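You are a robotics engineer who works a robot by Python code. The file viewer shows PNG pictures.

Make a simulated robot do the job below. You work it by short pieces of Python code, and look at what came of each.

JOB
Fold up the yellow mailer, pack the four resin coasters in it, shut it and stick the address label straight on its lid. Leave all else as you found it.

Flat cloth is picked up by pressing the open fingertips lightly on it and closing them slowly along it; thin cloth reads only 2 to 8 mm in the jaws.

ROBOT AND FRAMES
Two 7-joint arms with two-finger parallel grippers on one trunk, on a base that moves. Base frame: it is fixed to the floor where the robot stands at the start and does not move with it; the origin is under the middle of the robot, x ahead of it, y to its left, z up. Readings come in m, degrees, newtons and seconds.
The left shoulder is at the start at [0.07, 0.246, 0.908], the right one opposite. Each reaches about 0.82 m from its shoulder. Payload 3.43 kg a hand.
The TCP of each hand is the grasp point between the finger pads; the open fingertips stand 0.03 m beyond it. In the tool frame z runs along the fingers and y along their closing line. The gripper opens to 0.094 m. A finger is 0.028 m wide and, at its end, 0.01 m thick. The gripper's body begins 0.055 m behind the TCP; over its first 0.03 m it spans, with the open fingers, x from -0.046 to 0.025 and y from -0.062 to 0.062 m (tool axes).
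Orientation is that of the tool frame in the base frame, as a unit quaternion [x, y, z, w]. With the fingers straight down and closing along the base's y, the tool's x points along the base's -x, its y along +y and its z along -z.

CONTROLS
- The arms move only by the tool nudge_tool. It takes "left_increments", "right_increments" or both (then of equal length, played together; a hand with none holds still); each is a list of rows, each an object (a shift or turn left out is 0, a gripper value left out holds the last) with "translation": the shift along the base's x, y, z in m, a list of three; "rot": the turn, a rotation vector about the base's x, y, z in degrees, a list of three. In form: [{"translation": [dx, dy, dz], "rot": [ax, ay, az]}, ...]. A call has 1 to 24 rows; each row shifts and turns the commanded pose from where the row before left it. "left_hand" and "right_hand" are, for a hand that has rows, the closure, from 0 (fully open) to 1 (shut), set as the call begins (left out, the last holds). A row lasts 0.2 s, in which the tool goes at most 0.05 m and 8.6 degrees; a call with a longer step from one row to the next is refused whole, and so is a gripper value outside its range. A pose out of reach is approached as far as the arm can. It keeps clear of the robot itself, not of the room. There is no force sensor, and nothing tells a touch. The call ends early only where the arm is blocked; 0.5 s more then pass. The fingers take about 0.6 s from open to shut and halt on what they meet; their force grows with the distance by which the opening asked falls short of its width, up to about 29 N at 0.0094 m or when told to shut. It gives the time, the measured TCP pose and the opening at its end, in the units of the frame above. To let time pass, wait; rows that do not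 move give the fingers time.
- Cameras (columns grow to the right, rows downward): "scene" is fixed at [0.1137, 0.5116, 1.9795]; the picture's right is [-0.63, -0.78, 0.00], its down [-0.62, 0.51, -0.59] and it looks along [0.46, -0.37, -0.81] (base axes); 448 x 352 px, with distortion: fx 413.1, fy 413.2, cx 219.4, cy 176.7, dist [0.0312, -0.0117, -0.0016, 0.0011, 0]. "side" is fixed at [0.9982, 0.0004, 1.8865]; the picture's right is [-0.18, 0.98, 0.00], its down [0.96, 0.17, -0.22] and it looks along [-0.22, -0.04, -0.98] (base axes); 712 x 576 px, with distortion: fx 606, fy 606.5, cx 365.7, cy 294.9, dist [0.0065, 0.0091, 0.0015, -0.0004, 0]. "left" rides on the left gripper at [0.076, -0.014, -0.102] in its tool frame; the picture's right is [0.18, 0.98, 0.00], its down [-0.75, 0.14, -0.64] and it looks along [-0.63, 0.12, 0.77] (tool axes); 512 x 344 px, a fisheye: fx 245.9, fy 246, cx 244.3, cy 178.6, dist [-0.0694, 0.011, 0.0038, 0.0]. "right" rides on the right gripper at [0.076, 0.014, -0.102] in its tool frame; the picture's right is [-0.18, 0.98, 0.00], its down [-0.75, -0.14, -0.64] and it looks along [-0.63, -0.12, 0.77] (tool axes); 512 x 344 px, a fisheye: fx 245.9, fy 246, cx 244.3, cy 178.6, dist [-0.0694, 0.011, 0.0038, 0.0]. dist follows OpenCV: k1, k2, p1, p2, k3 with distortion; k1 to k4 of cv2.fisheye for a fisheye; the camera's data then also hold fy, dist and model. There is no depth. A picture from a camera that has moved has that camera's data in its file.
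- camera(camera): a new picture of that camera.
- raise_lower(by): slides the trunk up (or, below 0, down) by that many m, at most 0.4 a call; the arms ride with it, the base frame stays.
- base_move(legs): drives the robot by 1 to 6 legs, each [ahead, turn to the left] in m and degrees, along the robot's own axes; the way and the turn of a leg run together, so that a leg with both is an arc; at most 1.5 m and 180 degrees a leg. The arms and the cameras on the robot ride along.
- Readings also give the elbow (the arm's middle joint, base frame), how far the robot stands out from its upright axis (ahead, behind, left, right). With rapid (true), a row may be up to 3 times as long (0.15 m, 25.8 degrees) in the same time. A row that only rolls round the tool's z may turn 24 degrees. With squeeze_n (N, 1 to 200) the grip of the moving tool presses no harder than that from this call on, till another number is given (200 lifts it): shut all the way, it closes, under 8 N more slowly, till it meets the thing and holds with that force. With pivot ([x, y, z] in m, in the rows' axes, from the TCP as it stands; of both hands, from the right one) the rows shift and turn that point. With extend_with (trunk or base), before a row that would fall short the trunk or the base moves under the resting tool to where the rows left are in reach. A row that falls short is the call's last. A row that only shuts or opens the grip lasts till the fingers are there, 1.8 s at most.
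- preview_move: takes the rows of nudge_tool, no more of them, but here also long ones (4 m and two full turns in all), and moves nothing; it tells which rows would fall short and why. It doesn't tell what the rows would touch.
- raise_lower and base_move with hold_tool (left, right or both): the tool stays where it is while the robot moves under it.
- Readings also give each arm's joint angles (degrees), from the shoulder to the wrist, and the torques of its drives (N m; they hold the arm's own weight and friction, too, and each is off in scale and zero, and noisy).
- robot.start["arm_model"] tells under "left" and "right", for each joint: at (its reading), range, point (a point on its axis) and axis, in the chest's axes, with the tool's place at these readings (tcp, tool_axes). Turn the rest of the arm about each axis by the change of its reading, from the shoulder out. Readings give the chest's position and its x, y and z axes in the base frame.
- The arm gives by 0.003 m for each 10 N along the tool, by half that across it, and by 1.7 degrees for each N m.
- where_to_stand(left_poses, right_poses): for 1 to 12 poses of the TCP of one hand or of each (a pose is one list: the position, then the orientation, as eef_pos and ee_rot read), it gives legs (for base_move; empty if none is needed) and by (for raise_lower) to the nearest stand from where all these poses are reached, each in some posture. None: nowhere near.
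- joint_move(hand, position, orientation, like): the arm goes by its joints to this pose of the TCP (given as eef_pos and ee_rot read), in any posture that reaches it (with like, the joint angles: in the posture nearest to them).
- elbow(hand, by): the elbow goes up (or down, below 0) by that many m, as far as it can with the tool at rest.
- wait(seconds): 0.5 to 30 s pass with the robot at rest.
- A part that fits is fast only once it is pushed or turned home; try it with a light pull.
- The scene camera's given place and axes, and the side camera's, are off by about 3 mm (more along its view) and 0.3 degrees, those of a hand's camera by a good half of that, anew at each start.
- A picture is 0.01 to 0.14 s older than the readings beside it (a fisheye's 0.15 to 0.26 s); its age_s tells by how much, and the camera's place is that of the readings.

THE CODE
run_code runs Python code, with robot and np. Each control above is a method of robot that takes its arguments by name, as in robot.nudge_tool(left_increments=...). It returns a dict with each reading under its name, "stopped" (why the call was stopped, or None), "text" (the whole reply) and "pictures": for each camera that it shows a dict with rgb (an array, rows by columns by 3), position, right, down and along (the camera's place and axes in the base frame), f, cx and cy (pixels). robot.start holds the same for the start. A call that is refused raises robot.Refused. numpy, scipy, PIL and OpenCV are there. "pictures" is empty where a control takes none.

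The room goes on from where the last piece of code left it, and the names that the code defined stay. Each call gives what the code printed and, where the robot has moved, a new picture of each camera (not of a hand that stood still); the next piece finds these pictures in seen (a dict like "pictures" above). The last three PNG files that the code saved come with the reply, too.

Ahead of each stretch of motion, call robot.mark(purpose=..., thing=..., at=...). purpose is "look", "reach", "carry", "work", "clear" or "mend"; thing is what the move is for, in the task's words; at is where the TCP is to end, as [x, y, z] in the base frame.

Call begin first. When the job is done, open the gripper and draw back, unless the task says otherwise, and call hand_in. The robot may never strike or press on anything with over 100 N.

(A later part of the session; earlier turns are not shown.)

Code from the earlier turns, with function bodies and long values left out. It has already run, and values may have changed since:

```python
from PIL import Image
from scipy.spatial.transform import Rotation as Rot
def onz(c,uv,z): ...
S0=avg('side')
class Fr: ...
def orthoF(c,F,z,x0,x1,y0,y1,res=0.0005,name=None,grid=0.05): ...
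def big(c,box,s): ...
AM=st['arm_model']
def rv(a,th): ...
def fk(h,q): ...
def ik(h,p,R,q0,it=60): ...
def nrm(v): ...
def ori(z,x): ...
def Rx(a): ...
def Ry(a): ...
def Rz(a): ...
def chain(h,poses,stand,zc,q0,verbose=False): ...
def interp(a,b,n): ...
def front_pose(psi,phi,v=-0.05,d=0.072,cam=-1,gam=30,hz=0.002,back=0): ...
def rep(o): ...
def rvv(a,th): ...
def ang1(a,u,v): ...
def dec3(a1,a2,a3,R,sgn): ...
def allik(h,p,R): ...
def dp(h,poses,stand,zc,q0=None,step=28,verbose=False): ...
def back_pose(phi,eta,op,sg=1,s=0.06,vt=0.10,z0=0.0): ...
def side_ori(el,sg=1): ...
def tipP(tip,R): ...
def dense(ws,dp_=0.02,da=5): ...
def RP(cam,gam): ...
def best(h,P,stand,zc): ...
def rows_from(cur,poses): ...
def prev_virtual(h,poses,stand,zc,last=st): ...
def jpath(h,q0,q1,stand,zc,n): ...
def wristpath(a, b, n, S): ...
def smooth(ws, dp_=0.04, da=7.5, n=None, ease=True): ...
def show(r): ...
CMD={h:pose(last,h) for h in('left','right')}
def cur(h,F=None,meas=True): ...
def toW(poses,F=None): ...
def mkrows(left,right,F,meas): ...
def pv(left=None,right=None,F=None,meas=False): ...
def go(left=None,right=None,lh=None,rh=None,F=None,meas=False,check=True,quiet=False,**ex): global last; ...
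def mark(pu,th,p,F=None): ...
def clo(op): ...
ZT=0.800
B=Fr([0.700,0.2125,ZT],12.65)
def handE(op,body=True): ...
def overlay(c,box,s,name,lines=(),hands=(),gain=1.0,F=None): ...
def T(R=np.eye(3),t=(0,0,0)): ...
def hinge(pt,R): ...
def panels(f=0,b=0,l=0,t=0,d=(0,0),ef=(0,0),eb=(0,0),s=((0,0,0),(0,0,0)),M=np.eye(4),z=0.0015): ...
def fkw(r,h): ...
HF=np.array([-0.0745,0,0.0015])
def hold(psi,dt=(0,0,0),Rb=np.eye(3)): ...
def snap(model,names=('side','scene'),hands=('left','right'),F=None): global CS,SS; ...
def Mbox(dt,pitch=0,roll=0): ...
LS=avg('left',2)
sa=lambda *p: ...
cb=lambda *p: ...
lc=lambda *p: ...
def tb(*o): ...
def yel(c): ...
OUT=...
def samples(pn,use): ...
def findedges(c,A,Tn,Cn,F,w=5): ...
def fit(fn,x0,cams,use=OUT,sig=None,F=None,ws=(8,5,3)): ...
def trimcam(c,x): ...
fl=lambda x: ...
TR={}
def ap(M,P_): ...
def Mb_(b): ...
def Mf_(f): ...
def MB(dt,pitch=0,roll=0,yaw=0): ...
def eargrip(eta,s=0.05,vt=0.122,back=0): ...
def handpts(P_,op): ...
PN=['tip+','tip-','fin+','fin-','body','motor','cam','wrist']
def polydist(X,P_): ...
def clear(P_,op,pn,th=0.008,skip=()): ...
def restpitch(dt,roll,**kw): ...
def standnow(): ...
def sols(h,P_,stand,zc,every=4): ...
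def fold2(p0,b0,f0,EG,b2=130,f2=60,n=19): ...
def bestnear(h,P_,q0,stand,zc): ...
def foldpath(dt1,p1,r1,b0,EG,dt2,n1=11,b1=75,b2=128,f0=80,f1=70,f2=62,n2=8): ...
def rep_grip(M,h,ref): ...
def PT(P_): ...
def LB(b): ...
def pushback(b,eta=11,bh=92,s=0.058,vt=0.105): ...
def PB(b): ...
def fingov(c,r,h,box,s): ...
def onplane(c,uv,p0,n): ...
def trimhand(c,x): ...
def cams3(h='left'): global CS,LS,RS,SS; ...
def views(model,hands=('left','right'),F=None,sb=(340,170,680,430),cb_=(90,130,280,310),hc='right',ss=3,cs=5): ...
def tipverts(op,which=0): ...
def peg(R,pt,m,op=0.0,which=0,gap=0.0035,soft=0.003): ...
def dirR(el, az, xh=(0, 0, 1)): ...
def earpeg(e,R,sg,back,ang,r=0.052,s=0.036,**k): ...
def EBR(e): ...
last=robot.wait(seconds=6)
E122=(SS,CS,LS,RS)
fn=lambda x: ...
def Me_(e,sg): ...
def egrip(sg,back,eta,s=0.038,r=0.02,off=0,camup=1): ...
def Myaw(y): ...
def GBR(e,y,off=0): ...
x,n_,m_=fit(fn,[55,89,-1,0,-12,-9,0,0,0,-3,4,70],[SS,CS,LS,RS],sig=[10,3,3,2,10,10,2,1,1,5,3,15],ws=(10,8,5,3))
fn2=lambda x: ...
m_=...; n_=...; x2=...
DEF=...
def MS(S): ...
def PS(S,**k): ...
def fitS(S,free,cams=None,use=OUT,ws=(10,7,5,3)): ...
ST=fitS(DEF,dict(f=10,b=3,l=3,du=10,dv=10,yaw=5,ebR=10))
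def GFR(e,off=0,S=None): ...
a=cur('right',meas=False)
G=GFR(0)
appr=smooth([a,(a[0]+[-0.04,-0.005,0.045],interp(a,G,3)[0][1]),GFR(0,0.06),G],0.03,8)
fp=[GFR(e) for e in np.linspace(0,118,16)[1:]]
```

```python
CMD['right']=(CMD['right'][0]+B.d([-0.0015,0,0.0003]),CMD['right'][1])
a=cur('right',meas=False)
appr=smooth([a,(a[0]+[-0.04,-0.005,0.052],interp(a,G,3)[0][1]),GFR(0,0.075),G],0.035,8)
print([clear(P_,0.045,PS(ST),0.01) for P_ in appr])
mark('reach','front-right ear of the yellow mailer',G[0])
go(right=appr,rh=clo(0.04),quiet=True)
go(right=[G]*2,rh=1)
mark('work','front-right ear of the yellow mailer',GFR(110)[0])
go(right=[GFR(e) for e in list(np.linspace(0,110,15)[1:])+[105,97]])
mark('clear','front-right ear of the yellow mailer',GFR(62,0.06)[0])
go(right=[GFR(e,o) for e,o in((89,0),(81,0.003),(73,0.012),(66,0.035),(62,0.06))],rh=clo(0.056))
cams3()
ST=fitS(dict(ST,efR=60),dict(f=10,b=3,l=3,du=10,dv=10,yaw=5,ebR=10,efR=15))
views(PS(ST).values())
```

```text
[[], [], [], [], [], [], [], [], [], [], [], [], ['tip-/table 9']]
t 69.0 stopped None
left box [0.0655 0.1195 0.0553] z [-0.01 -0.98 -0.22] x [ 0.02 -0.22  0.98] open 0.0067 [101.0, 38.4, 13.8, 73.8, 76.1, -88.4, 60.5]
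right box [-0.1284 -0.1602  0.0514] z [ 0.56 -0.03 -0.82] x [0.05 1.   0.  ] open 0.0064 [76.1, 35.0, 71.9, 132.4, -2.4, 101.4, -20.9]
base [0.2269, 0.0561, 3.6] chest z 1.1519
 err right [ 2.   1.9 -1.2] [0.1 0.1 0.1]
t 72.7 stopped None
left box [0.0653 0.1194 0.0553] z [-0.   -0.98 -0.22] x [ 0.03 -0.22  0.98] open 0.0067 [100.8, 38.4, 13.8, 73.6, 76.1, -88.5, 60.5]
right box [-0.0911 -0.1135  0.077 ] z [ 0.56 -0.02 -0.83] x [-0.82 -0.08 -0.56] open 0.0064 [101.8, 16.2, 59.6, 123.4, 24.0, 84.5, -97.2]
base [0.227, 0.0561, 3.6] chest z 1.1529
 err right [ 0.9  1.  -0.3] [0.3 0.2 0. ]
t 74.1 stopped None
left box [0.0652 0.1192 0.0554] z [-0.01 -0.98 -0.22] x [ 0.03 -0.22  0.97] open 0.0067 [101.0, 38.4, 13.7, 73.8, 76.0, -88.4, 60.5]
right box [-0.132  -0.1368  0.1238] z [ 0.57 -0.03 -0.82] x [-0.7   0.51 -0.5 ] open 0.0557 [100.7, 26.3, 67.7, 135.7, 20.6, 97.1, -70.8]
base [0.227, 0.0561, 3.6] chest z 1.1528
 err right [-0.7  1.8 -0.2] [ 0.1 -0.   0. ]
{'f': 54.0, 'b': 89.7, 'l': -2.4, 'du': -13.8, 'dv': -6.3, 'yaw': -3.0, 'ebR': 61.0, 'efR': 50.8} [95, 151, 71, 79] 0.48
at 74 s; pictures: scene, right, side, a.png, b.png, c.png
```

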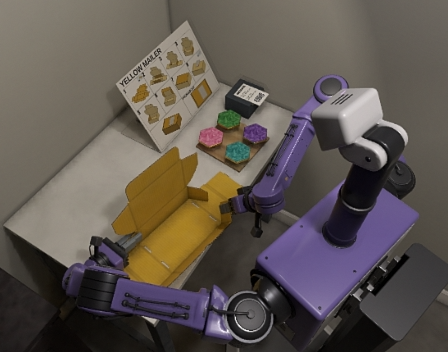

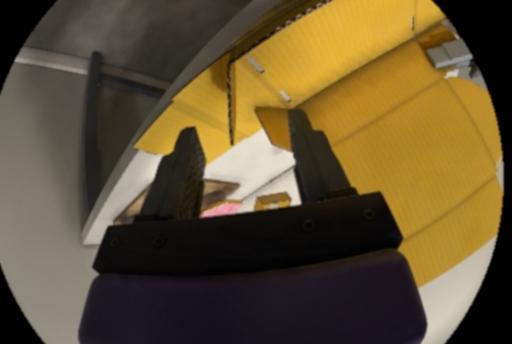

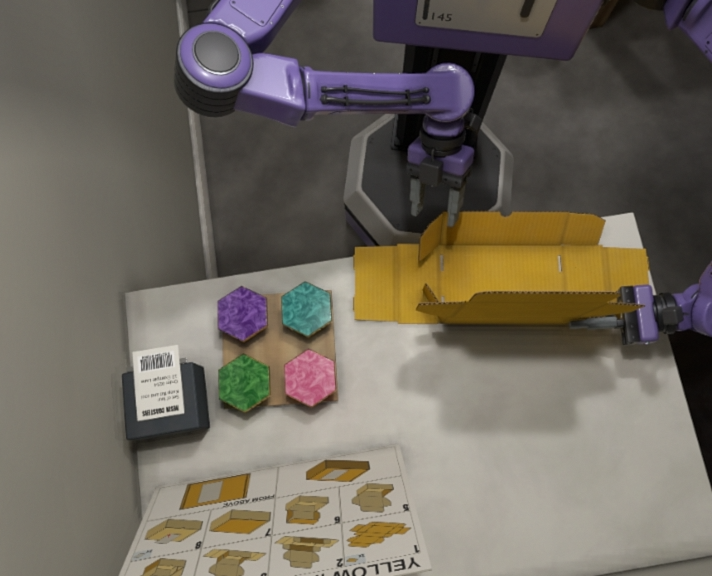

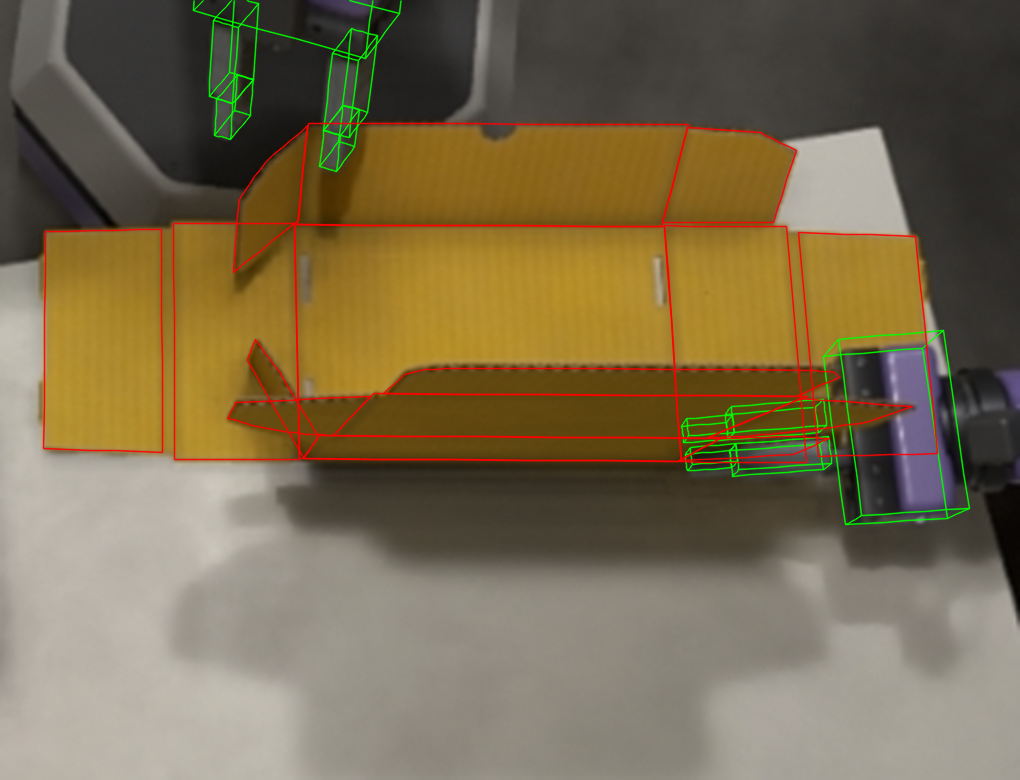

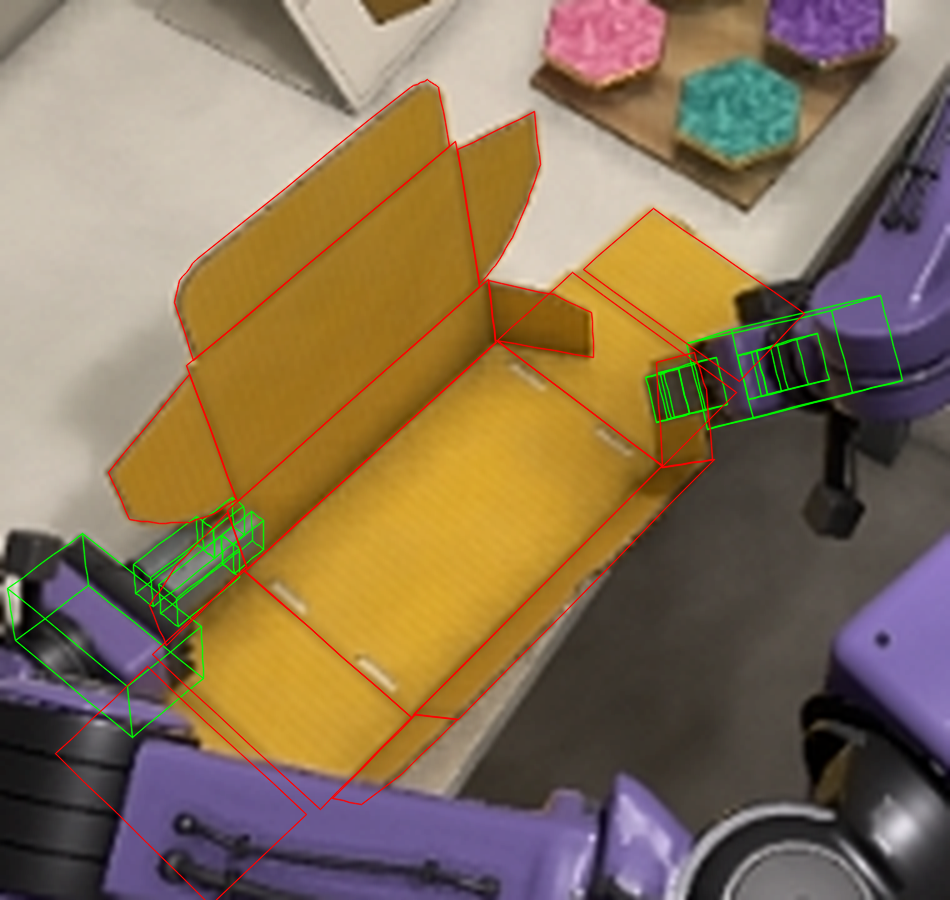

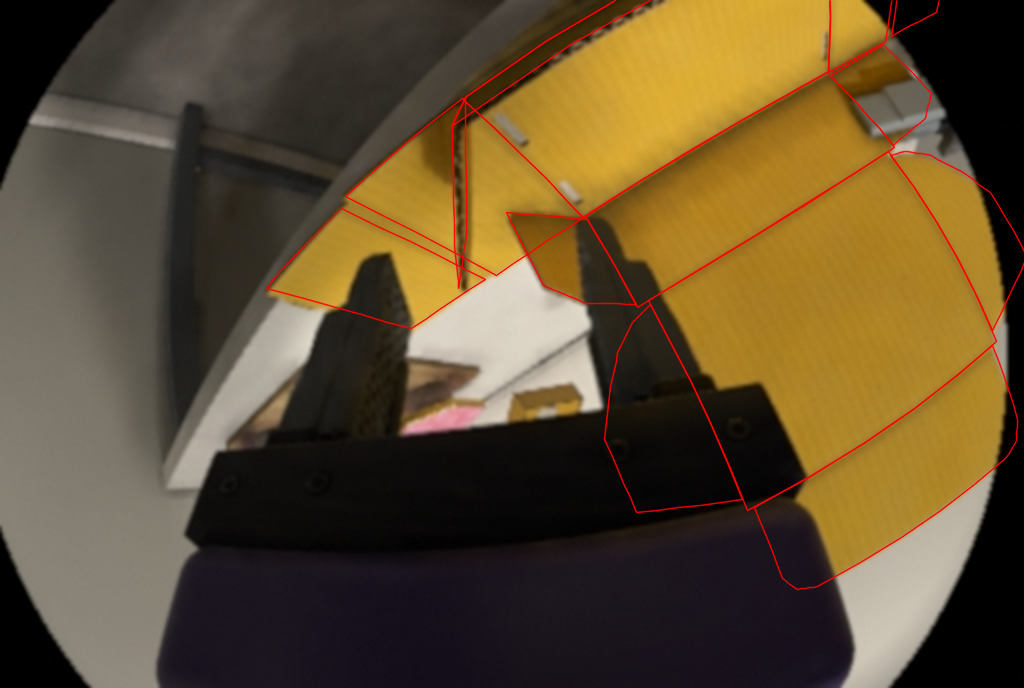

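```python
from scipy.optimize import brentq
def HR(az,el,roll): return Rz(az)@Ry(el)@Rx(-roll)@ori([1,0,0],[0,0,1])
def Ms(sg,a,t1,t2):
    z=.0015; M1=hinge([0,sg*.116,z],Rx(sg*a)); M2=M1@hinge([0,sg*.192,z],Rx(sg*t1)); return M1,M2,M2@hinge([0,sg*.1995,z],Rx(sg*t2))
def sidepeg(R,sg,a,t1,t2,rc,u,op,which,gap=0.0035):
    M3_=Ms(sg,a,t1,t2)[2]; m=-M3_[:3,2]; pt=ap(M3_,(np.array([u,sg*(.1995+rc),.0015]),np.eye(3)))[0]
    C=R@np.array([0,which*op/2,.03]); V=tipverts(op,which)@R.T
    return pt+m*(gap+C@m-(V@m).min())-C,R
def fimplied(P_,op,which=-1):
    V=np.vstack(handpts(P_,op)[1:4:2] if which<0 else handpts(P_,op)[0:3:2]); V=V[np.abs(V[:,1])<0.114]
    d=V-HF; rr=np.hypot(d[:,0],d[:,2]); k=rr<0.0755
    if not k.any(): return -1,0
    an=np.degrees(np.arctan2(d[k,2],-d[k,0])+np.arcsin(0.0035/rr[k])); return an.max(),rr[k][an.argmax()]
def hexpoly(c,r=0.049,a0=0): return np.array([[c[0]+r*np.cos(np.radians(a0+60*i)),c[1]+r*np.sin(np.radians(a0+60*i)),c[2]] for i in range(7)])
for uv in[(306,309),(242,314),(310,379),(244,383)]: print(B.l(onz(trimcam(S0,TR['side']),uv,0.853)).round(3))
COA={'teal':hexpoly(B.l(onz(S0,(306,309),0.853))),'pink':hexpoly(B.l(onz(S0,(310,379),0.853)))}
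OP=0.0935; UR=-0.05
def stA(a): return sidepeg(HR(np.interp(a,[0,90],[72,80]),np.interp(a,[0,90],[22,35]),np.interp(a,[45,90],[0,8])),-1,a,0,0,np.interp(a,[0,90],[0.052,0.018]),UR,OP,1)
S1_=dict(ST,du=ST['du']-18); M=MS(S1_)
for a in[-8,0,10,20,35,50,65,80,90]:
    P_=stA(a); pn=PS(S1_,aR=max(a,0),b=np.interp(a,[55,90],[65,87]),efR=np.interp(a,[42,90],[51,90]),ebR=np.interp(a,[42,90],[61,90]),f=52); pn.update(COA)
    print(a,P_[0].round(3),clear(ap(M,P_),OP,pn,0.012))
print('B')
for az,el,ro,t1,t2 in[(80,35,18,3,1),(78,35,27,6,2),(65,35,29,10,3),(50,35,30,14,4),(35,35,30,18,5),(22,35,30,22,6),(15,35,28,35,8),(12,35,24,50,10),(12,35,20,65,12),(12,35,18,78,12)]:
    P_=sidepeg(HR(az,el,ro),-1,90,t1,t2,0.016,UR,OP,1); f,rr=fimplied(P_,OP)
    pn=PS(S1_,aR=90,s1R=t1,s2R=t2,b=87,efR=90,ebR=90,f=max(f,52))
    print(az,ro,t1,P_[0].round(3),'f',round(f,1),round(rr,3),clear(ap(M,P_),OP,pn,0.008))
```

```text
[ 0.029 -0.368  0.053]
[ 0.032 -0.48   0.053]
[ 0.15  -0.364  0.053]
[ 0.152 -0.477  0.053]
-8 [-0.103 -0.26  -0.022] ['tip+/table -46', 'tip+/siR 12', 'tip-/table -46', 'fin+/table -38', 'fin+/siR 7', 'fin-/table -38', 'body/table -25', 'motor/table -42', 'wrist/table -16']
0 [-0.103 -0.264 -0.004] ['tip+/table -28', 'tip+/siR -1', 'tip-/table -28', 'fin+/table -19', 'fin+/siR -1', 'fin-/table -19', 'body/table -6', 'motor/table -24', 'wrist/table 2']
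10 [-0.103 -0.261  0.019] ['tip+/table -5', 'tip+/siR -1', 'tip-/table -5', 'fin+/table 4', 'fin+/siR -0', 'fin-/table 4', 'motor/table 1']
20 [-0.102 -0.255  0.042] ['tip+/siR -0', 'fin+/siR -1']
35 [-0.102 -0.24   0.071] ['tip+/siR 2', 'fin+/siR 5']
50 [-0.102 -0.218  0.094] ['tip+/siR 2', 'fin+/siR 10']
65 [-0.101 -0.193  0.109] ['tip+/siR 2']
80 [-0.101 -0.166  0.115] ['tip+/siR 2']
90 [-0.101 -0.148  0.115] ['tip+/siR 2']
B
80 18 3 [-0.099 -0.15   0.107] f -1 0 ['tip+/siR 2']
78 27 6 [-0.098 -0.151  0.102] f -1 0 ['tip+/siR 2']
65 29 10 [-0.103 -0.138  0.101] f -1 0 ['tip+/siR 2']
50 30 14 [-0.105 -0.122  0.101] f -1 0 ['tip+/siR 2', 'tip-/front 7']
35 30 18 [-0.104 -0.104  0.101] f 56.7 0.075 ['tip+/siR 2', 'tip-/front 1']
22 30 22 [-0.1   -0.088  0.1  ] f 70.0 0.074 ['tip+/siR 2', 'tip-/front -0']
15 28 35 [-0.097 -0.074  0.098] f 80.0 0.073 ['tip+/siR 2', 'tip-/front 2']
12 24 50 [-0.094 -0.067  0.1  ] f 84.5 0.075 ['tip+/siR 2', 'tip-/front 0']
12 20 65 [-0.092 -0.06   0.101] f 85.1 0.075 ['tip+/siR 2', 'tip-/front -0']
12 18 78 [-0.091 -0.056  0.099] f 87.9 0.075 ['tip+/siR 2', 'tip-/front 2']
at 74 s; pictures: none, as the robot has not moved
```

```python
cams3(); views(PS(ST).values(),hc='right')
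print(PN,OP,UR)
```

```text
['tip+', 'tip-', 'fin+', 'fin-', 'body', 'motor', 'cam', 'wrist'] 0.0935 -0.05
at 74 s; pictures: a.png, b.png, c.png
```

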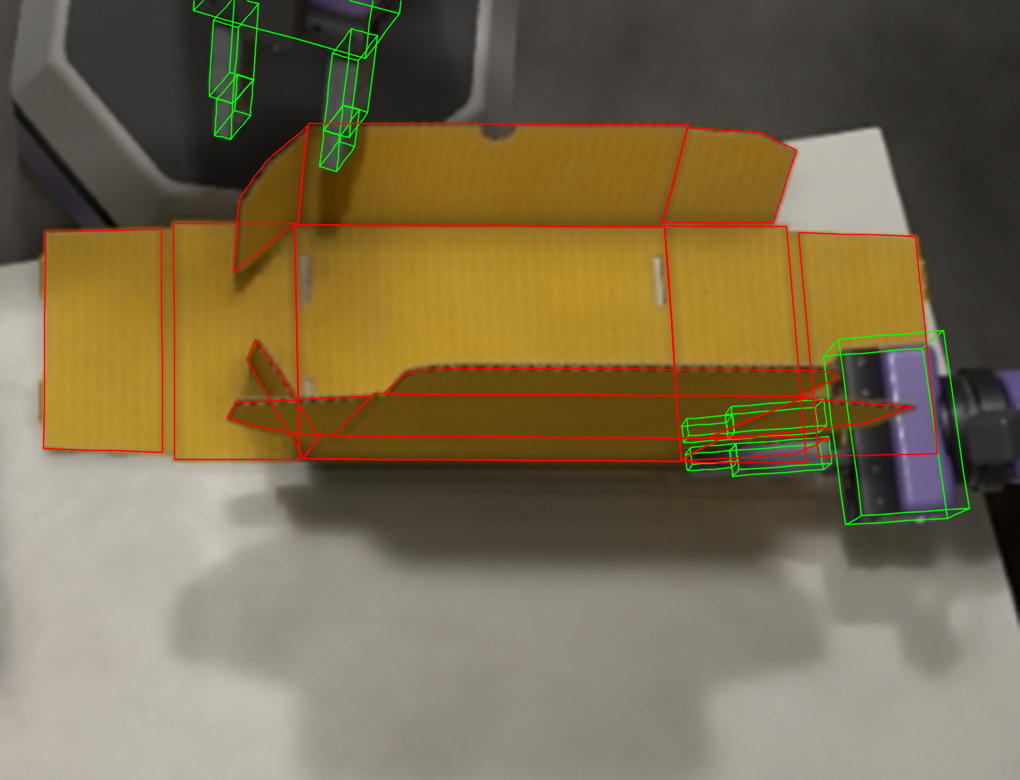

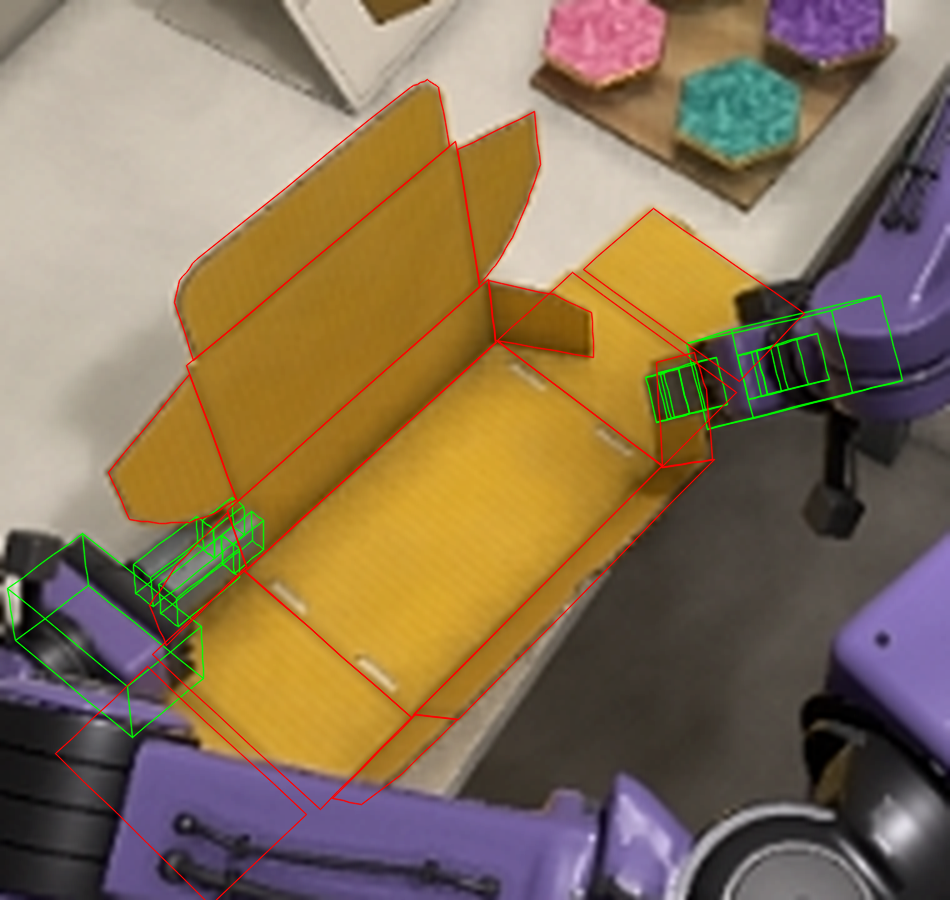

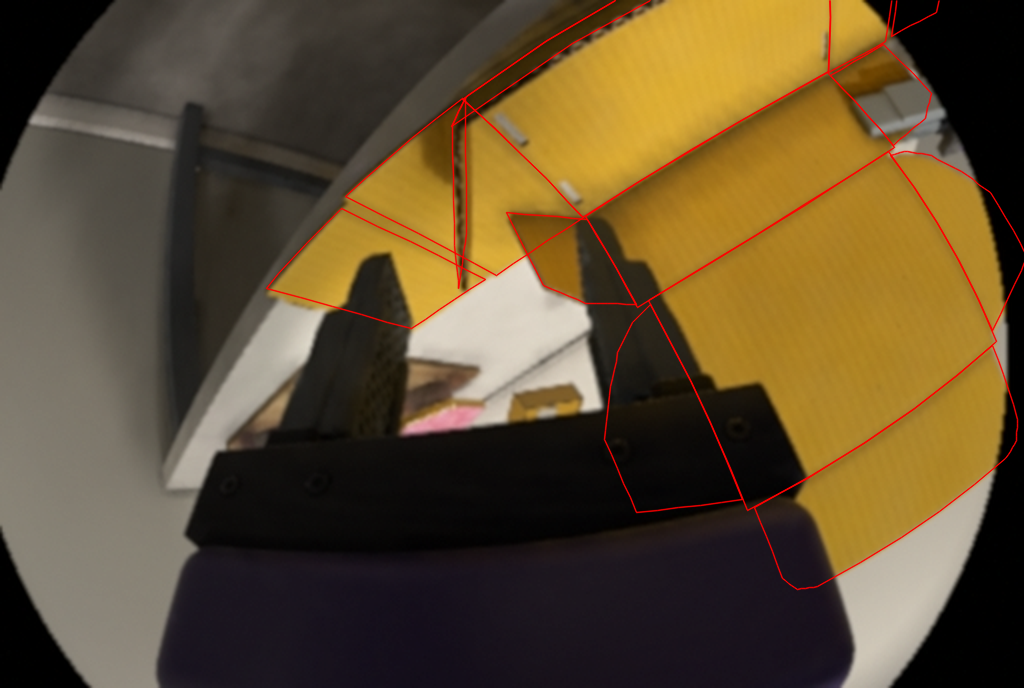

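```python
print(np.array(AM['right']['range']).round(0).tolist()); print(np.array(AM['left']['range']).round(0).tolist())
print(last['text'][:1800])
M0=MS(ST); print(ap(M0,(np.array([-.069,-.272,0]),np.eye(3)))[0],ap(M0,(np.array([-.075,-.192,0]),np.eye(3)))[0])
a=orthoF(SS,B,ZT+0.001,-0.16,0.12,-0.42,-0.08,0.0005); b=orthoF(RS,B,ZT+0.001,-0.16,0.12,-0.42,-0.08,0.0005)
Image.fromarray(np.hstack([a,b])).save('a.png')
overlay(LS,(0,0,512,344),2,'b.png',list(PS(ST).values()))
Image.fromarray(SS['rgb']).resize((1424,1152),Image.BICUBIC).save('c.png')
```

```text
[[-66.0, 170.0], [-23.0, 147.0], [-147.0, 147.0], [2.0, 144.0], [-164.0, 164.0], [-164.0, 164.0], [-172.0, 172.0]]
[[-66.0, 170.0], [-23.0, 147.0], [-147.0, 147.0], [2.0, 144.0], [-164.0, 164.0], [-164.0, 164.0], [-172.0, 172.0]]
t: 74.1
left_eef_pos: [0.7375, 0.3431, 0.8554]
left_ee_rot: [0.615, -0.482, 0.481, 0.398]
left_opening: 0.0067
left_joint angles: [101.0, 38.4, 13.7, 73.8, 76.0, -88.4, 60.5]
left_joint torques: [15.54, 0.16, 1.11, -1.32, 0.5, -0.25, 0.07]
left_elbow: [0.5036, 0.4946, 1.1662]
right_eef_pos: [0.6012, 0.0501, 0.9238]
right_ee_rot: [0.151, 0.943, 0.097, 0.281]
right_opening: 0.0557
right_joint angles: [100.7, 26.3, 67.7, 135.7, 20.6, 97.1, -70.8]
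right_joint torques: [11.78, 0.1, 5.57, -0.29, -0.71, -0.41, 0.16]
right_elbow: [0.5863, -0.271, 1.1928]
right joints allow a turn about the tool's z of: [350.0, -160.0]
trunk travel left (down, up): [-0.733, 0.107]
robot x, y, heading: [0.227, 0.0561, 3.6]
stands out: [0.569, 0.272, 0.501, 0.421]
chest position: [0.2264, 0.0556, 1.1528]
chest axes: [[0.9981, 0.0611, 0.0], [-0.0611, 0.9981, -0.0001], [0.0, 0.0001, 1.0]]
[-0.09703674 -0.27818533  0.        ] [-0.09884257 -0.19798097  0.        ]
at 74 s; pictures: a.png, b.png, c.png
```

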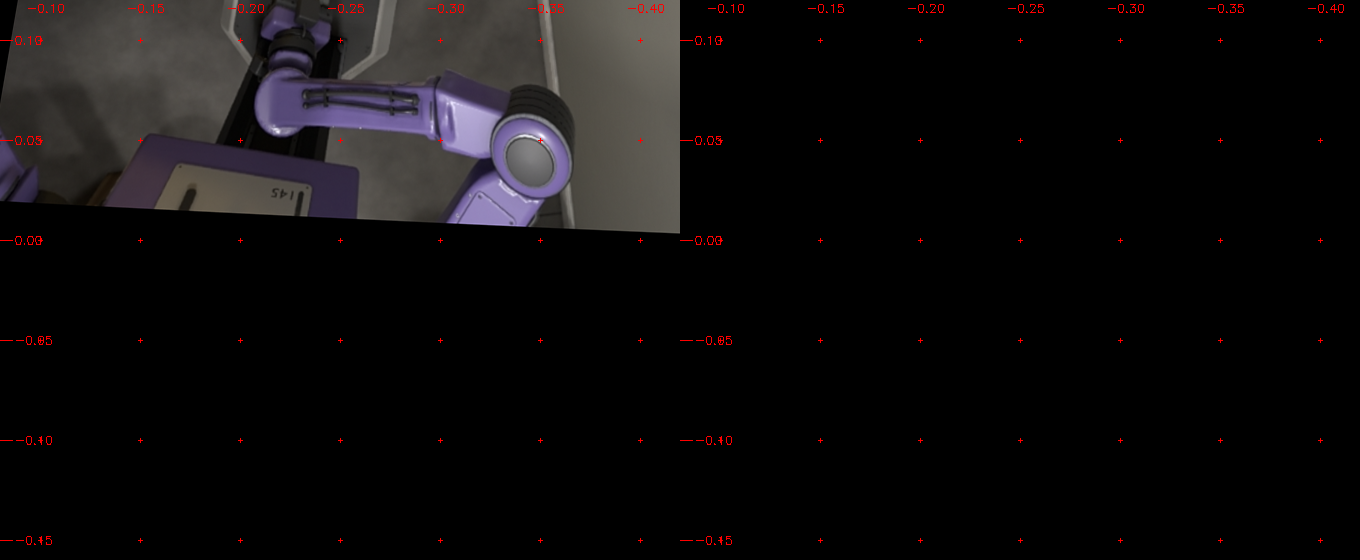

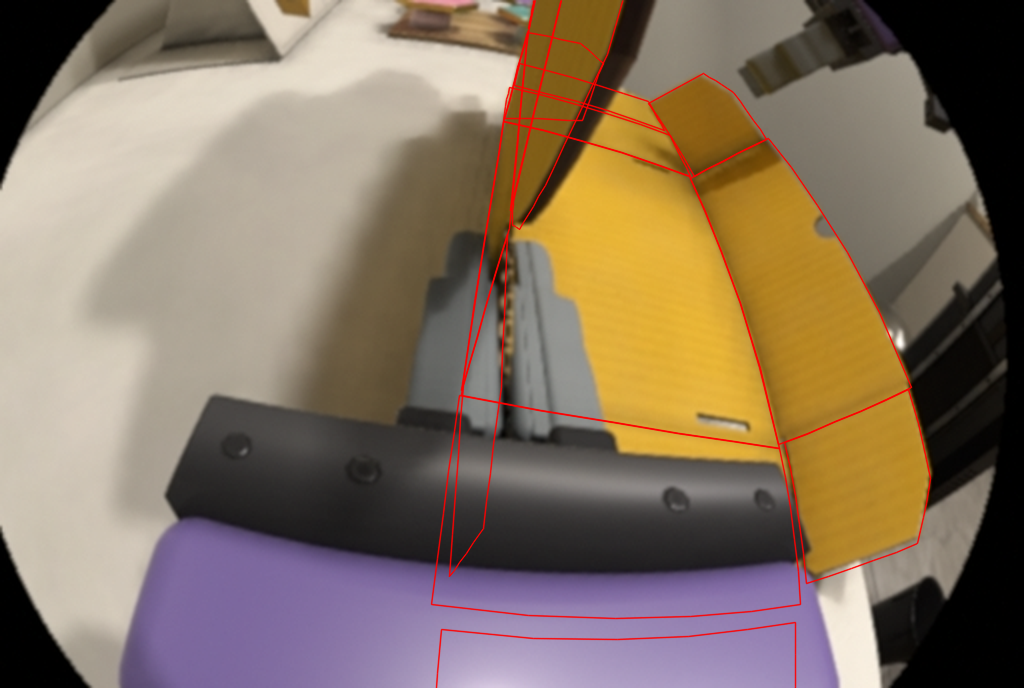

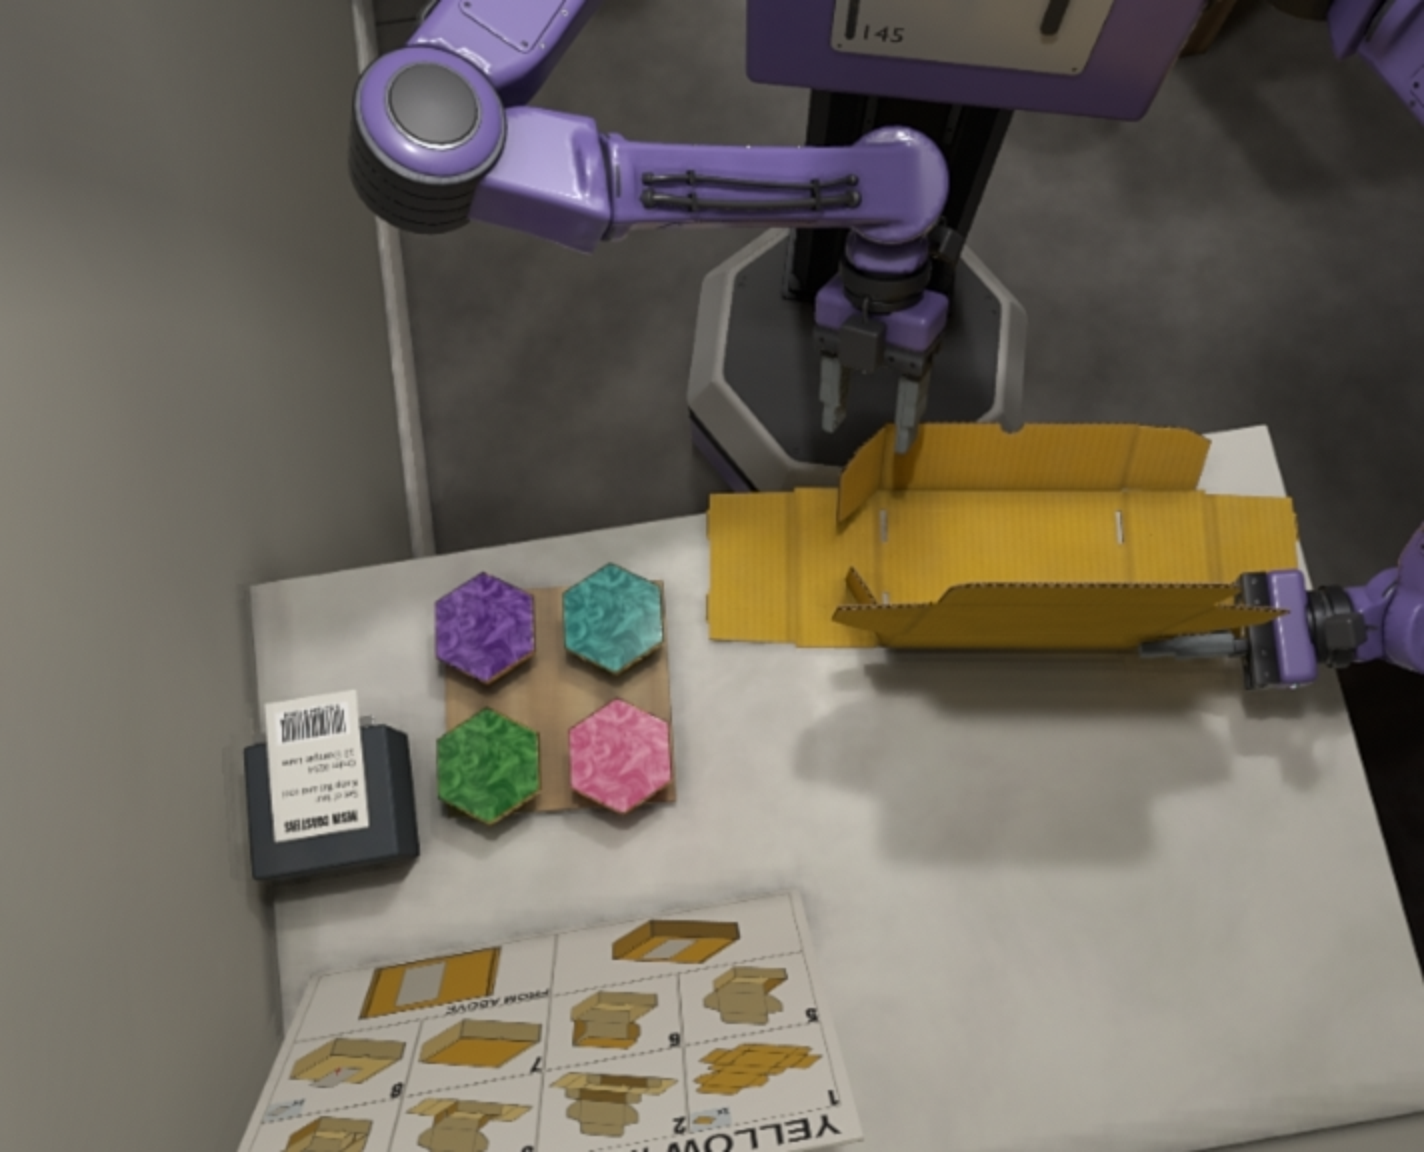

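```python
a=orthoF(SS,B,0.001,-0.16,0.12,-0.42,-0.08,0.0005); b=orthoF(RS,B,0.001,-0.16,0.12,-0.42,-0.08,0.0005)
Image.fromarray(np.hstack([a,b])).save('a.png')
stand,zc=standnow(); print(stand,zc)
M0=MS(ST)
def zA(a,az,el,roll,t1,t2,rc,u): return ap(M0,sidepeg(HR(az,el,roll),-1,a,t1,t2,rc,u,OP,1))
for nm,P_ in [('start',zA(0,65,15,0,0,0,0.04,-0.06)),('a45',zA(45,65,15,15,5,5,0.025,-0.052)),('a90',zA(90,62,15,30,18,12,0.016,-0.05)),('mid',zA(90,35,15,32,18,12,0.016,-0.05)),('end',zA(90,10,15,32,78,12,0.016,-0.05))]:
    print(nm,P_[0].round(3)); sols('right',P_,stand,zc,every=6)
```

```text
(np.float64(-0.49646413029202907), np.float64(-0.04937547299397928), -9.05) 1.1528
start [-0.141 -0.25  -0.008]
[  96  -12  -19  110  160 -123   39    4] [-0.18 -0.3   0.35]
[100   8  -7 110 131 -98  21  31] [-0.19 -0.39  0.37]
[100  29   5 110 107 -75  11  34] [-0.24 -0.48  0.37]
[ 94  49  21 110  81 -53   9  34] [-0.3  -0.54  0.34]
[ 71  66  54 110  47 -36  22  34] [-0.38 -0.58  0.29]
[ 16  68 117 110  -3 -31  58  30] [-0.46 -0.57  0.23]
[  96  -12  -19  110 -106  123  134   11] [-0.18 -0.3   0.35]
[ 100    8   -7  110 -109   98  141   31] [-0.19 -0.39  0.37]
[ 100   29    5  110 -115   75  149   23] [-0.24 -0.48  0.37]
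[  94   49   21  110 -127   53  161   11] [-0.3  -0.54  0.34]
[   8   66  126  110  152   32 -132   12] [-0.47 -0.56  0.22]
[164 131 -21 110 -45 -46  95   6] [-0.53 -0.51  0.16]
[ 166  127  -25  110  117   43 -111    4] [-0.52 -0.52  0.17]
a45 [-0.131 -0.215  0.069]
[ 113  -15  -13  123  156 -117   23    8] [-0.19 -0.28  0.44]
[116   7  -3 123 130 -91   5  21] [-0.2  -0.38  0.45]
[116  29   6 123 109 -67  -7  21] [-0.25 -0.48  0.44]
[110  51  19 123  86 -44 -10  21] [-0.31 -0.55  0.39]
[ 84  70  50 123  47 -24   6  21] [-0.39 -0.58  0.32]
[ 15  71 125 123 -25 -21  67  21] [-0.46 -0.57  0.24]
[ 115   -4   -8  123 -103  104  128   19] [-0.19 -0.33  0.45]
[ 117   18    1  123 -105   79  133   21] [-0.22 -0.43  0.45]
[ 114   40   11  123 -111   55  141   21] [-0.28 -0.52  0.42]
[ 101   61   30  123 -127   33  157   15] [-0.35 -0.57  0.36]
[   1   65  141  123  125   26 -111    6] [-0.48 -0.56  0.22]
[161 142 -10 123 -68 -55 109   5] [-0.54 -0.47  0.12]
[ 162  138  -12  123   86   51 -100    8] [-0.54 -0.48  0.13]
a90 [-0.122 -0.126  0.086]
[120 -12   7 127 156 -95  -8   8] [-0.2  -0.28  0.47]
[116  10  15 127 138 -74 -27  17] [-0.21 -0.39  0.45]
[108  32  26 127 124 -52 -44  17] [-0.24 -0.48  0.4 ]
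[ 90  50  46 127 113 -29 -61  17] [-0.3  -0.54  0.33]
[ 54  60  84 127 125  -7 -98  17] [-0.37 -0.56  0.25]
[   8   52  132  127 -101  -21  119   15] [-0.45 -0.52  0.16]
[119  -4   9 127 -82  88 114  17] [-0.2  -0.32  0.47]
[114  18  18 127 -83  66 111  17] [-0.22 -0.42  0.44]
[103  38  31 127 -83  44 107  17] [-0.26 -0.51  0.38]
[ 81  55  56 127 -79  22 101  17] [-0.32 -0.55  0.31]
[ 39  60 100 127  19   4  -2  17] [-0.39 -0.55  0.22]
[  4  49 136 127  68  24 -75  11] [-0.46 -0.51  0.15]
mid [-0.121 -0.102  0.085]
[ 115  -11   24  133 -162 -103  -21    2] [-0.19 -0.28  0.45]
[  48   48   81  133  159  -57 -109    5] [-0.34 -0.52  0.2 ]
[  14   45  112  133  161  -44 -137    3] [-0.43 -0.5   0.14]
[112  -4  25 133 -50 101  89  11] [-0.19 -0.31  0.44]
[101  16  33 133 -54  90  75  11] [-0.2  -0.41  0.38]
[ 85  34  47 133 -56  77  61  11] [-0.24 -0.48  0.31]
[ 59  46  71 133 -53  62  46  11] [-0.31 -0.52  0.23]
[ 25  48 102 133 -46  48  28  11] [-0.4  -0.51  0.16]
[ -3  37 128 133 -30  37   0  11] [-0.49 -0.46  0.11]
[-22  21 144 133  -6  33 -40   3] [-0.56 -0.38  0.09]
end [-0.109 -0.065  0.078]
[  -8   14  121  122  140  -62 -138   22] [-0.5  -0.34  0.07]
[ -26    1  133  122  130  -42 -159   13] [-0.57 -0.27  0.08]
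[  94   -4   45  122 -132 -124  -33   19] [-0.18 -0.31  0.35]
[  77   10   55  122 -151 -122  -54   13] [-0.2  -0.38  0.27]
[  17   23  102  122  156  -84 -115    8] [-0.39 -0.4   0.09]
[  -5   16  119  122  142  -65 -135   22] [-0.48 -0.35  0.07]
[-23   3 131 122 -72  45   1  16] [-0.56 -0.28  0.08]
[ 99  -9  42 122 -32 122  68  14] [-0.18 -0.28  0.38]
[ 83   6  51 122 -50 123  48  22] [-0.18 -0.36  0.3 ]
[ 64  18  65 122 -62 116  33  22] [-0.23 -0.41  0.22]
[ 41  24  82 122 -69 102  24  22] [-0.3  -0.42  0.14]
[ 17  23 102 122 -72  84  16  22] [-0.39 -0.4   0.09]
[ -5  16 119 122 -74  65   9  22] [-0.48 -0.35  0.07]
at 74 s; pictures: a.png
```

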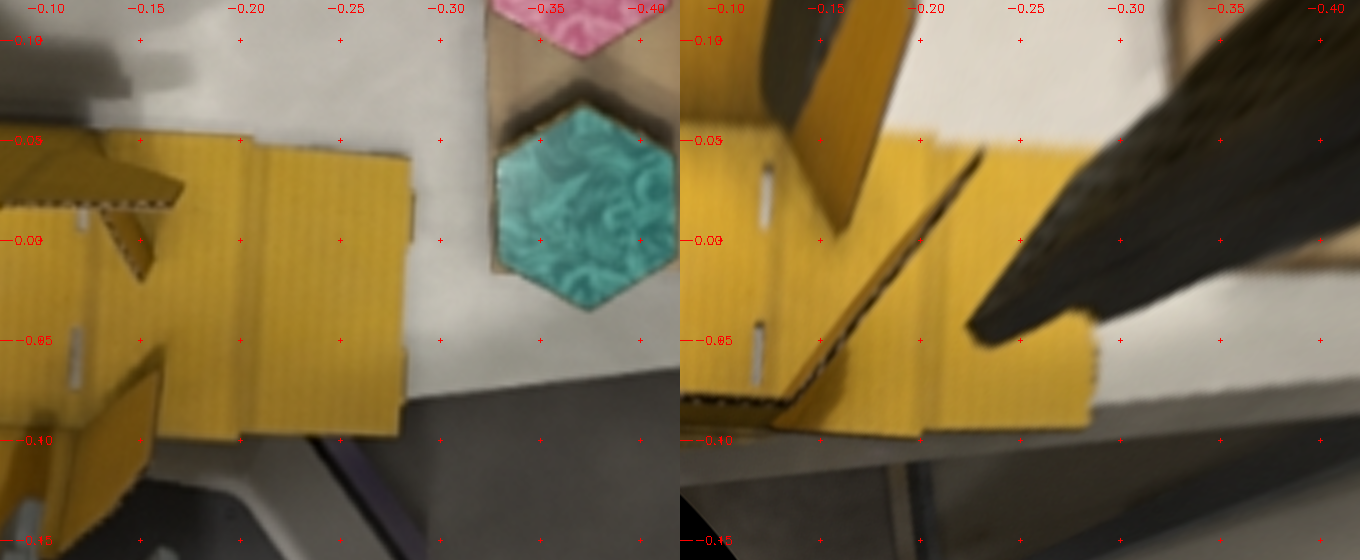

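```python
print(HF)
def HD(az,el,roll): return HR(az,el,roll)@Rz(180)   # camera down; rear finger is the -y one
V0=np.array([.014,-OP/2,.03])   # lower pad-side vertex of the rear finger (camera down)
def vpose(R,a,t1,t2,rc,u,gap=0.0035,sg=-1):
    M3_=Ms(sg,a,t1,t2)[2]; m=-M3_[:3,2]; pt=ap(M3_,(np.array([u,sg*(.1995+rc),.0015]),np.eye(3)))[0]
    return pt+gap*m-R@V0,R
def loc(**k): return PS(dict(ST,du=0,dv=0,yaw=0),**k)
for az,el,ro,t1,t2,rc in [(62,15,30,16,10,.012),(50,15,30,16,10,.012),(40,15,30,16,10,.012),(30,15,30,16,10,.012),(20,15,30,16,10,.012),(14,15,30,16,10,.012),(10,15,30,20,12,.012),(10,15,28,45,20,.011),(10,15,24,78,25,.008),(10,15,20,78,25,.008)]:
    P_=vpose(HD(az,el,ro),90,t1,t2,rc,-0.05); f,r=fimplied(P_,OP,1)
    ff=max(f,50)
    print((az,el,ro,t1),P_[0].round(3),'f %.1f r %.3f'%(f,r),'ftip',(P_[0]+P_[1]@[0,OP/2+.005,.03]).round(3),clear(P_,OP,loc(f=ff,b=87,efR=90,ebR=90,aR=90,s1R=t1,s2R=t2),th=0.008))
```

```text
[-0.0745  0.      0.0015]
(62, 15, 30, 16) [-0.107 -0.118  0.094] f 46.5 r 0.073 ftip [-0.136 -0.077  0.061] ['tip+/front 5', 'tip-/siR 1']
(50, 15, 30, 16) [-0.107 -0.106  0.094] f 52.5 r 0.072 ftip [-0.127 -0.06   0.061] ['tip+/front 1', 'tip-/efR 8', 'tip-/siR -0']
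(40, 15, 30, 16) [-0.105 -0.096  0.094] f 61.3 r 0.075 ftip [-0.117 -0.047  0.061] ['tip+/front 2', 'tip-/siR -1']
(30, 15, 30, 16) [-0.101 -0.087  0.094] f 70.8 r 0.074 ftip [-0.104 -0.037  0.061] ['tip+/front 2', 'tip-/siR -1']
(20, 15, 30, 16) [-0.096 -0.078  0.094] f 82.3 r 0.075 ftip [-0.091 -0.028  0.061] ['tip+/front 2', 'tip-/siR -1', 'fin-/siR 8']
(14, 15, 30, 16) [-0.092 -0.073  0.094] f 89.5 r 0.074 ftip [-0.082 -0.025  0.061] ['tip+/front 2', 'tip-/siR -1', 'fin-/siR 6']
(10, 15, 30, 20) [-0.09  -0.069  0.093] f 94.5 r 0.073 ftip [-0.075 -0.021  0.061] ['tip+/front 2', 'tip-/siR 2']
(10, 15, 28, 45) [-0.089 -0.061  0.089] f 95.3 r 0.071 ftip [-0.075 -0.012  0.058] ['tip+/front 2', 'tip-/siR 2']
(10, 15, 24, 78) [-0.089 -0.058  0.082] f 96.8 r 0.067 ftip [-0.074 -0.007  0.054] ['tip+/front 2', 'tip-/front 7', 'tip-/siR 2', 'fin-/siR 7', 'cam/table 8']
(10, 15, 20, 78) [-0.088 -0.057  0.086] f 97.5 r 0.074 ftip [-0.072 -0.005  0.061] ['tip+/front 2', 'tip-/front 7', 'tip-/soR 8', 'tip-/siR 2', 'fin-/siR 7']
at 74 s; pictures: none, as the robot has not moved
```

```python
def edge_u(v): return -0.079+0.111*(-0.285-v)
def tclear(P_,op):
    out={}
    for nme,X in zip(PN,handpts(P_,op)):
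        du_=(edge_u(X[:,1])-X[:,0])*0.994; dz=X[:,2]
        d=np.where(dz>0,np.where(du_>0,np.hypot(du_,dz),dz),du_); out[nme]=d.min()
    k=min(out,key=out.get); return k,round(out[k]*1000,1)
TC=np.array([0,-OP/2-.005,.03])
def cpose(R,a,t1,t2,rc,u,gap=0.0035,sg=-1,C=TC,idx=(1,3),op=OP):
    M3_=Ms(sg,a,t1,t2)[2]; m=-M3_[:3,2]; pt=ap(M3_,(np.array([u,sg*(.1995+rc),.0015]),np.eye(3)))[0]
    n_='R' if sg<0 else 'L'; pn=loc(**{'a'+n_:a,'s1'+n_:t1,'s2'+n_:t2}); X0=np.vstack([handpts((pt-R@C,R),op)[i] for i in idx])
    s=0.05
    for it in range(40):
        d=min(polydist(X0+s*m,pn[k+n_]).min() for k in('si','so'))
        if abs(d-gap)<1e-4: break
        s-=(d-gap)*0.9
    return pt+s*m-R@C,R
M0=MS(ST)
def leanL(b,P0=None,b0=None):
    return ap(M0@Mb_(b)@np.linalg.inv(Mb_(b0))@np.linalg.inv(M0),P0)
L0=cur('left',meas=False); b0=ST['b']
st=ap(M0,cpose(HD(84,5,0),0,0,0,0.053,-0.0635,gap=0.010))
print(st[0].round(4),(st[0]+st[1]@TC).round(4),tclear(st,OP),clear(st,OP,PS(ST),th=0.012)[-3:])
r0=cur('right',meas=False)
Rm=Rot.from_matrix(st[1]@r0[1].T).as_rotvec(); print(np.degrees(np.linalg.norm(Rm)))
def Rf(t): return Rot.from_rotvec(Rm*t).as_matrix()@r0[1]
way=[r0,(np.array([-0.175,-0.215,0.115]),Rf(0.4)),(np.array([-0.185,-0.295,0.035]),Rf(0.8)),(st[0]+[-0.022,-0.022,-0.004],st[1]),st]
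pr=smooth(way,0.035,7.5); print(len(pr))
pl=smooth([leanL(b,L0,b0) for b in np.linspace(b0,65,6)],n=len(pr))
for P_ in pr: print(P_[0].round(3),tclear(P_,OP),[c for c in clear(P_,OP,PS(ST),th=0.015) if 'table' not in c])
print(clear(pl[-1],0.007,PS(ST,b=65,l=-6),th=0.012))
print(pv(left=pl,right=pr))
```

```text
[-0.1463 -0.2804 -0.0217] [-0.0905 -0.259  -0.0243] ('tip-', np.float64(3.4)) ['motor/table 8', 'cam/table -113', 'wrist/table -51']
110.25766076450819
17
[-0.138 -0.147  0.124] ('tip-', np.float64(96.3)) []
[-0.147 -0.159  0.123] ('tip-', np.float64(96.7)) []
[-0.155 -0.171  0.122] ('tip-', np.float64(96.5)) []
[-0.163 -0.184  0.121] ('tip-', np.float64(95.8)) []
[-0.169 -0.196  0.119] ('tip-', np.float64(94.5)) []
[-0.174 -0.21   0.116] ('tip-', np.float64(92.5)) []
[-0.177 -0.224  0.112] ('tip-', np.float64(89.0)) []
[-0.179 -0.24   0.103] ('tip-', np.float64(82.5)) []
[-0.181 -0.256  0.091] ('tip-', np.float64(74.2)) []
[-0.183 -0.271  0.076] ('tip-', np.float64(65.3)) []
[-0.184 -0.283  0.06 ] ('tip-', np.float64(57.1)) []
[-0.185 -0.292  0.043] ('tip-', np.float64(50.7)) []
[-0.185 -0.297  0.026] ('tip-', np.float64(45.1)) []
[-0.182 -0.299  0.006] ('tip-', np.float64(39.6)) []
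[-0.177 -0.301 -0.015] ('tip-', np.float64(35.0)) []
[-0.157 -0.293 -0.024] ('tip-', np.float64(15.9)) ['tip-/siR 13']
[-0.146 -0.28  -0.022] ('tip-', np.float64(3.4)) ['tip-/siR 9', 'fin-/siR 9']
['tip+/back 2', 'tip+/lid 11', 'tip+/ebL 2', 'tip-/back 1', 'tip-/lid 11', 'tip-/ebL 1', 'fin+/back 8', 'fin+/ebL 2', 'fin-/back 7', 'fin-/ebL 1', 'body/ebL 4', 'motor/ebL 12']
right hand would fall short: row 2, 3, 4, 5, 6, 7, 8, 9, 10, 11, 12 (row 2: joint 4 at its end (1 is at the shoulder); short by 0.004 m and 2.0 degrees; another posture of the arm reaches the last pose; with extend_with the robot looks for a place from which the rows are in reach)
at 74 s; pictures: scene, side
```

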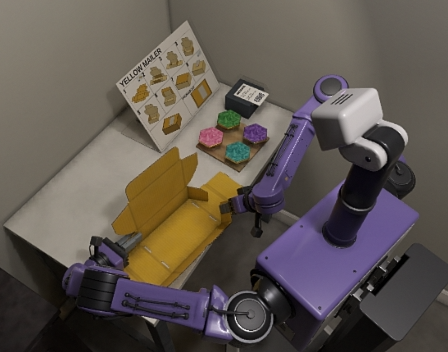

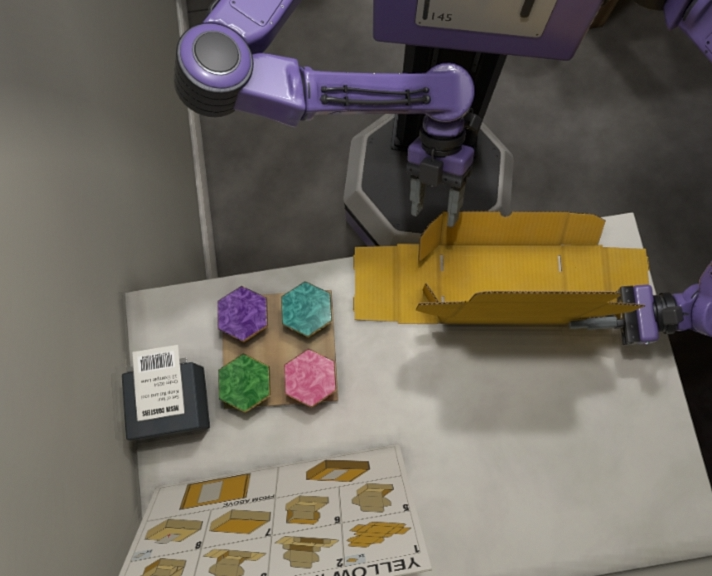

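```python
SR=np.array([-0.466,-0.30,0.35])
way=[r0,(np.array([-0.128,-0.205,0.095]),Rf(0.4)),(np.array([-0.160,-0.285,0.03]),Rf(0.8)),(st[0]+[-0.025,-0.018,-0.002],st[1]),st]
pr=smooth(way,0.03,7.5); print(len(pr))
pl=smooth([leanL(b,L0,b0) for b in np.linspace(b0,65,6)],n=len(pr))
for P_ in pr: print(P_[0].round(3),round(np.linalg.norm(P_[0]-0.19*P_[1][:,2]-SR),3),tclear(P_,OP),[c for c in clear(P_,OP,PS(ST),th=0.02) if 'table' not in c])
print(pv(left=pl,right=pr))
```

```text
17
[-0.13  -0.145  0.122] 0.277 ('tip-', np.float64(90.8)) []
[-0.129 -0.155  0.119] 0.262 ('tip-', np.float64(82.8)) []
[-0.129 -0.166  0.115] 0.25 ('tip-', np.float64(74.8)) []
[-0.128 -0.177  0.11 ] 0.244 ('tip-', np.float64(66.8)) []
[-0.128 -0.188  0.104] 0.245 ('tip-', np.float64(59.1)) []
[-0.128 -0.201  0.097] 0.252 ('tip-', np.float64(51.8)) ['tip+/efR 17']
[-0.129 -0.214  0.09 ] 0.264 ('tip-', np.float64(44.9)) []
[-0.133 -0.229  0.081] 0.281 ('tip-', np.float64(38.3)) []
[-0.138 -0.244  0.072] 0.302 ('tip-', np.float64(31.8)) []
[-0.145 -0.259  0.061] 0.326 ('tip-', np.float64(26.2)) ['tip-/siR 19']
[-0.152 -0.272  0.049] 0.353 ('tip-', np.float64(22.5)) ['tip-/siR 11']
[-0.158 -0.282  0.036] 0.381 ('tip-', np.float64(21.7)) ['tip-/siR 7']
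[-0.162 -0.288  0.021] 0.41 ('tip-', np.float64(21.7)) ['tip-/siR 6']
[-0.166 -0.293  0.003] 0.44 ('tip-', np.float64(23.1)) ['tip-/siR 5']
[-0.17  -0.297 -0.015] 0.469 ('tip-', np.float64(27.6)) ['tip-/siR 11']
[-0.158 -0.289 -0.023] 0.485 ('tip-', np.float64(16.0)) ['tip-/siR 11', 'fin-/siR 15']
[-0.146 -0.28  -0.022] 0.488 ('tip-', np.float64(3.4)) ['tip-/siR 9', 'fin-/siR 9']
right hand would fall short: row 4, 5, 6, 7, 8 (row 4: joint 4 at its end (1 is at the shoulder); short by 0.01 m and 6.0 degrees; another posture of the arm reaches the last pose; with extend_with the robot looks for a place from which the rows are in reach)
at 74 s; pictures: scene, side
```

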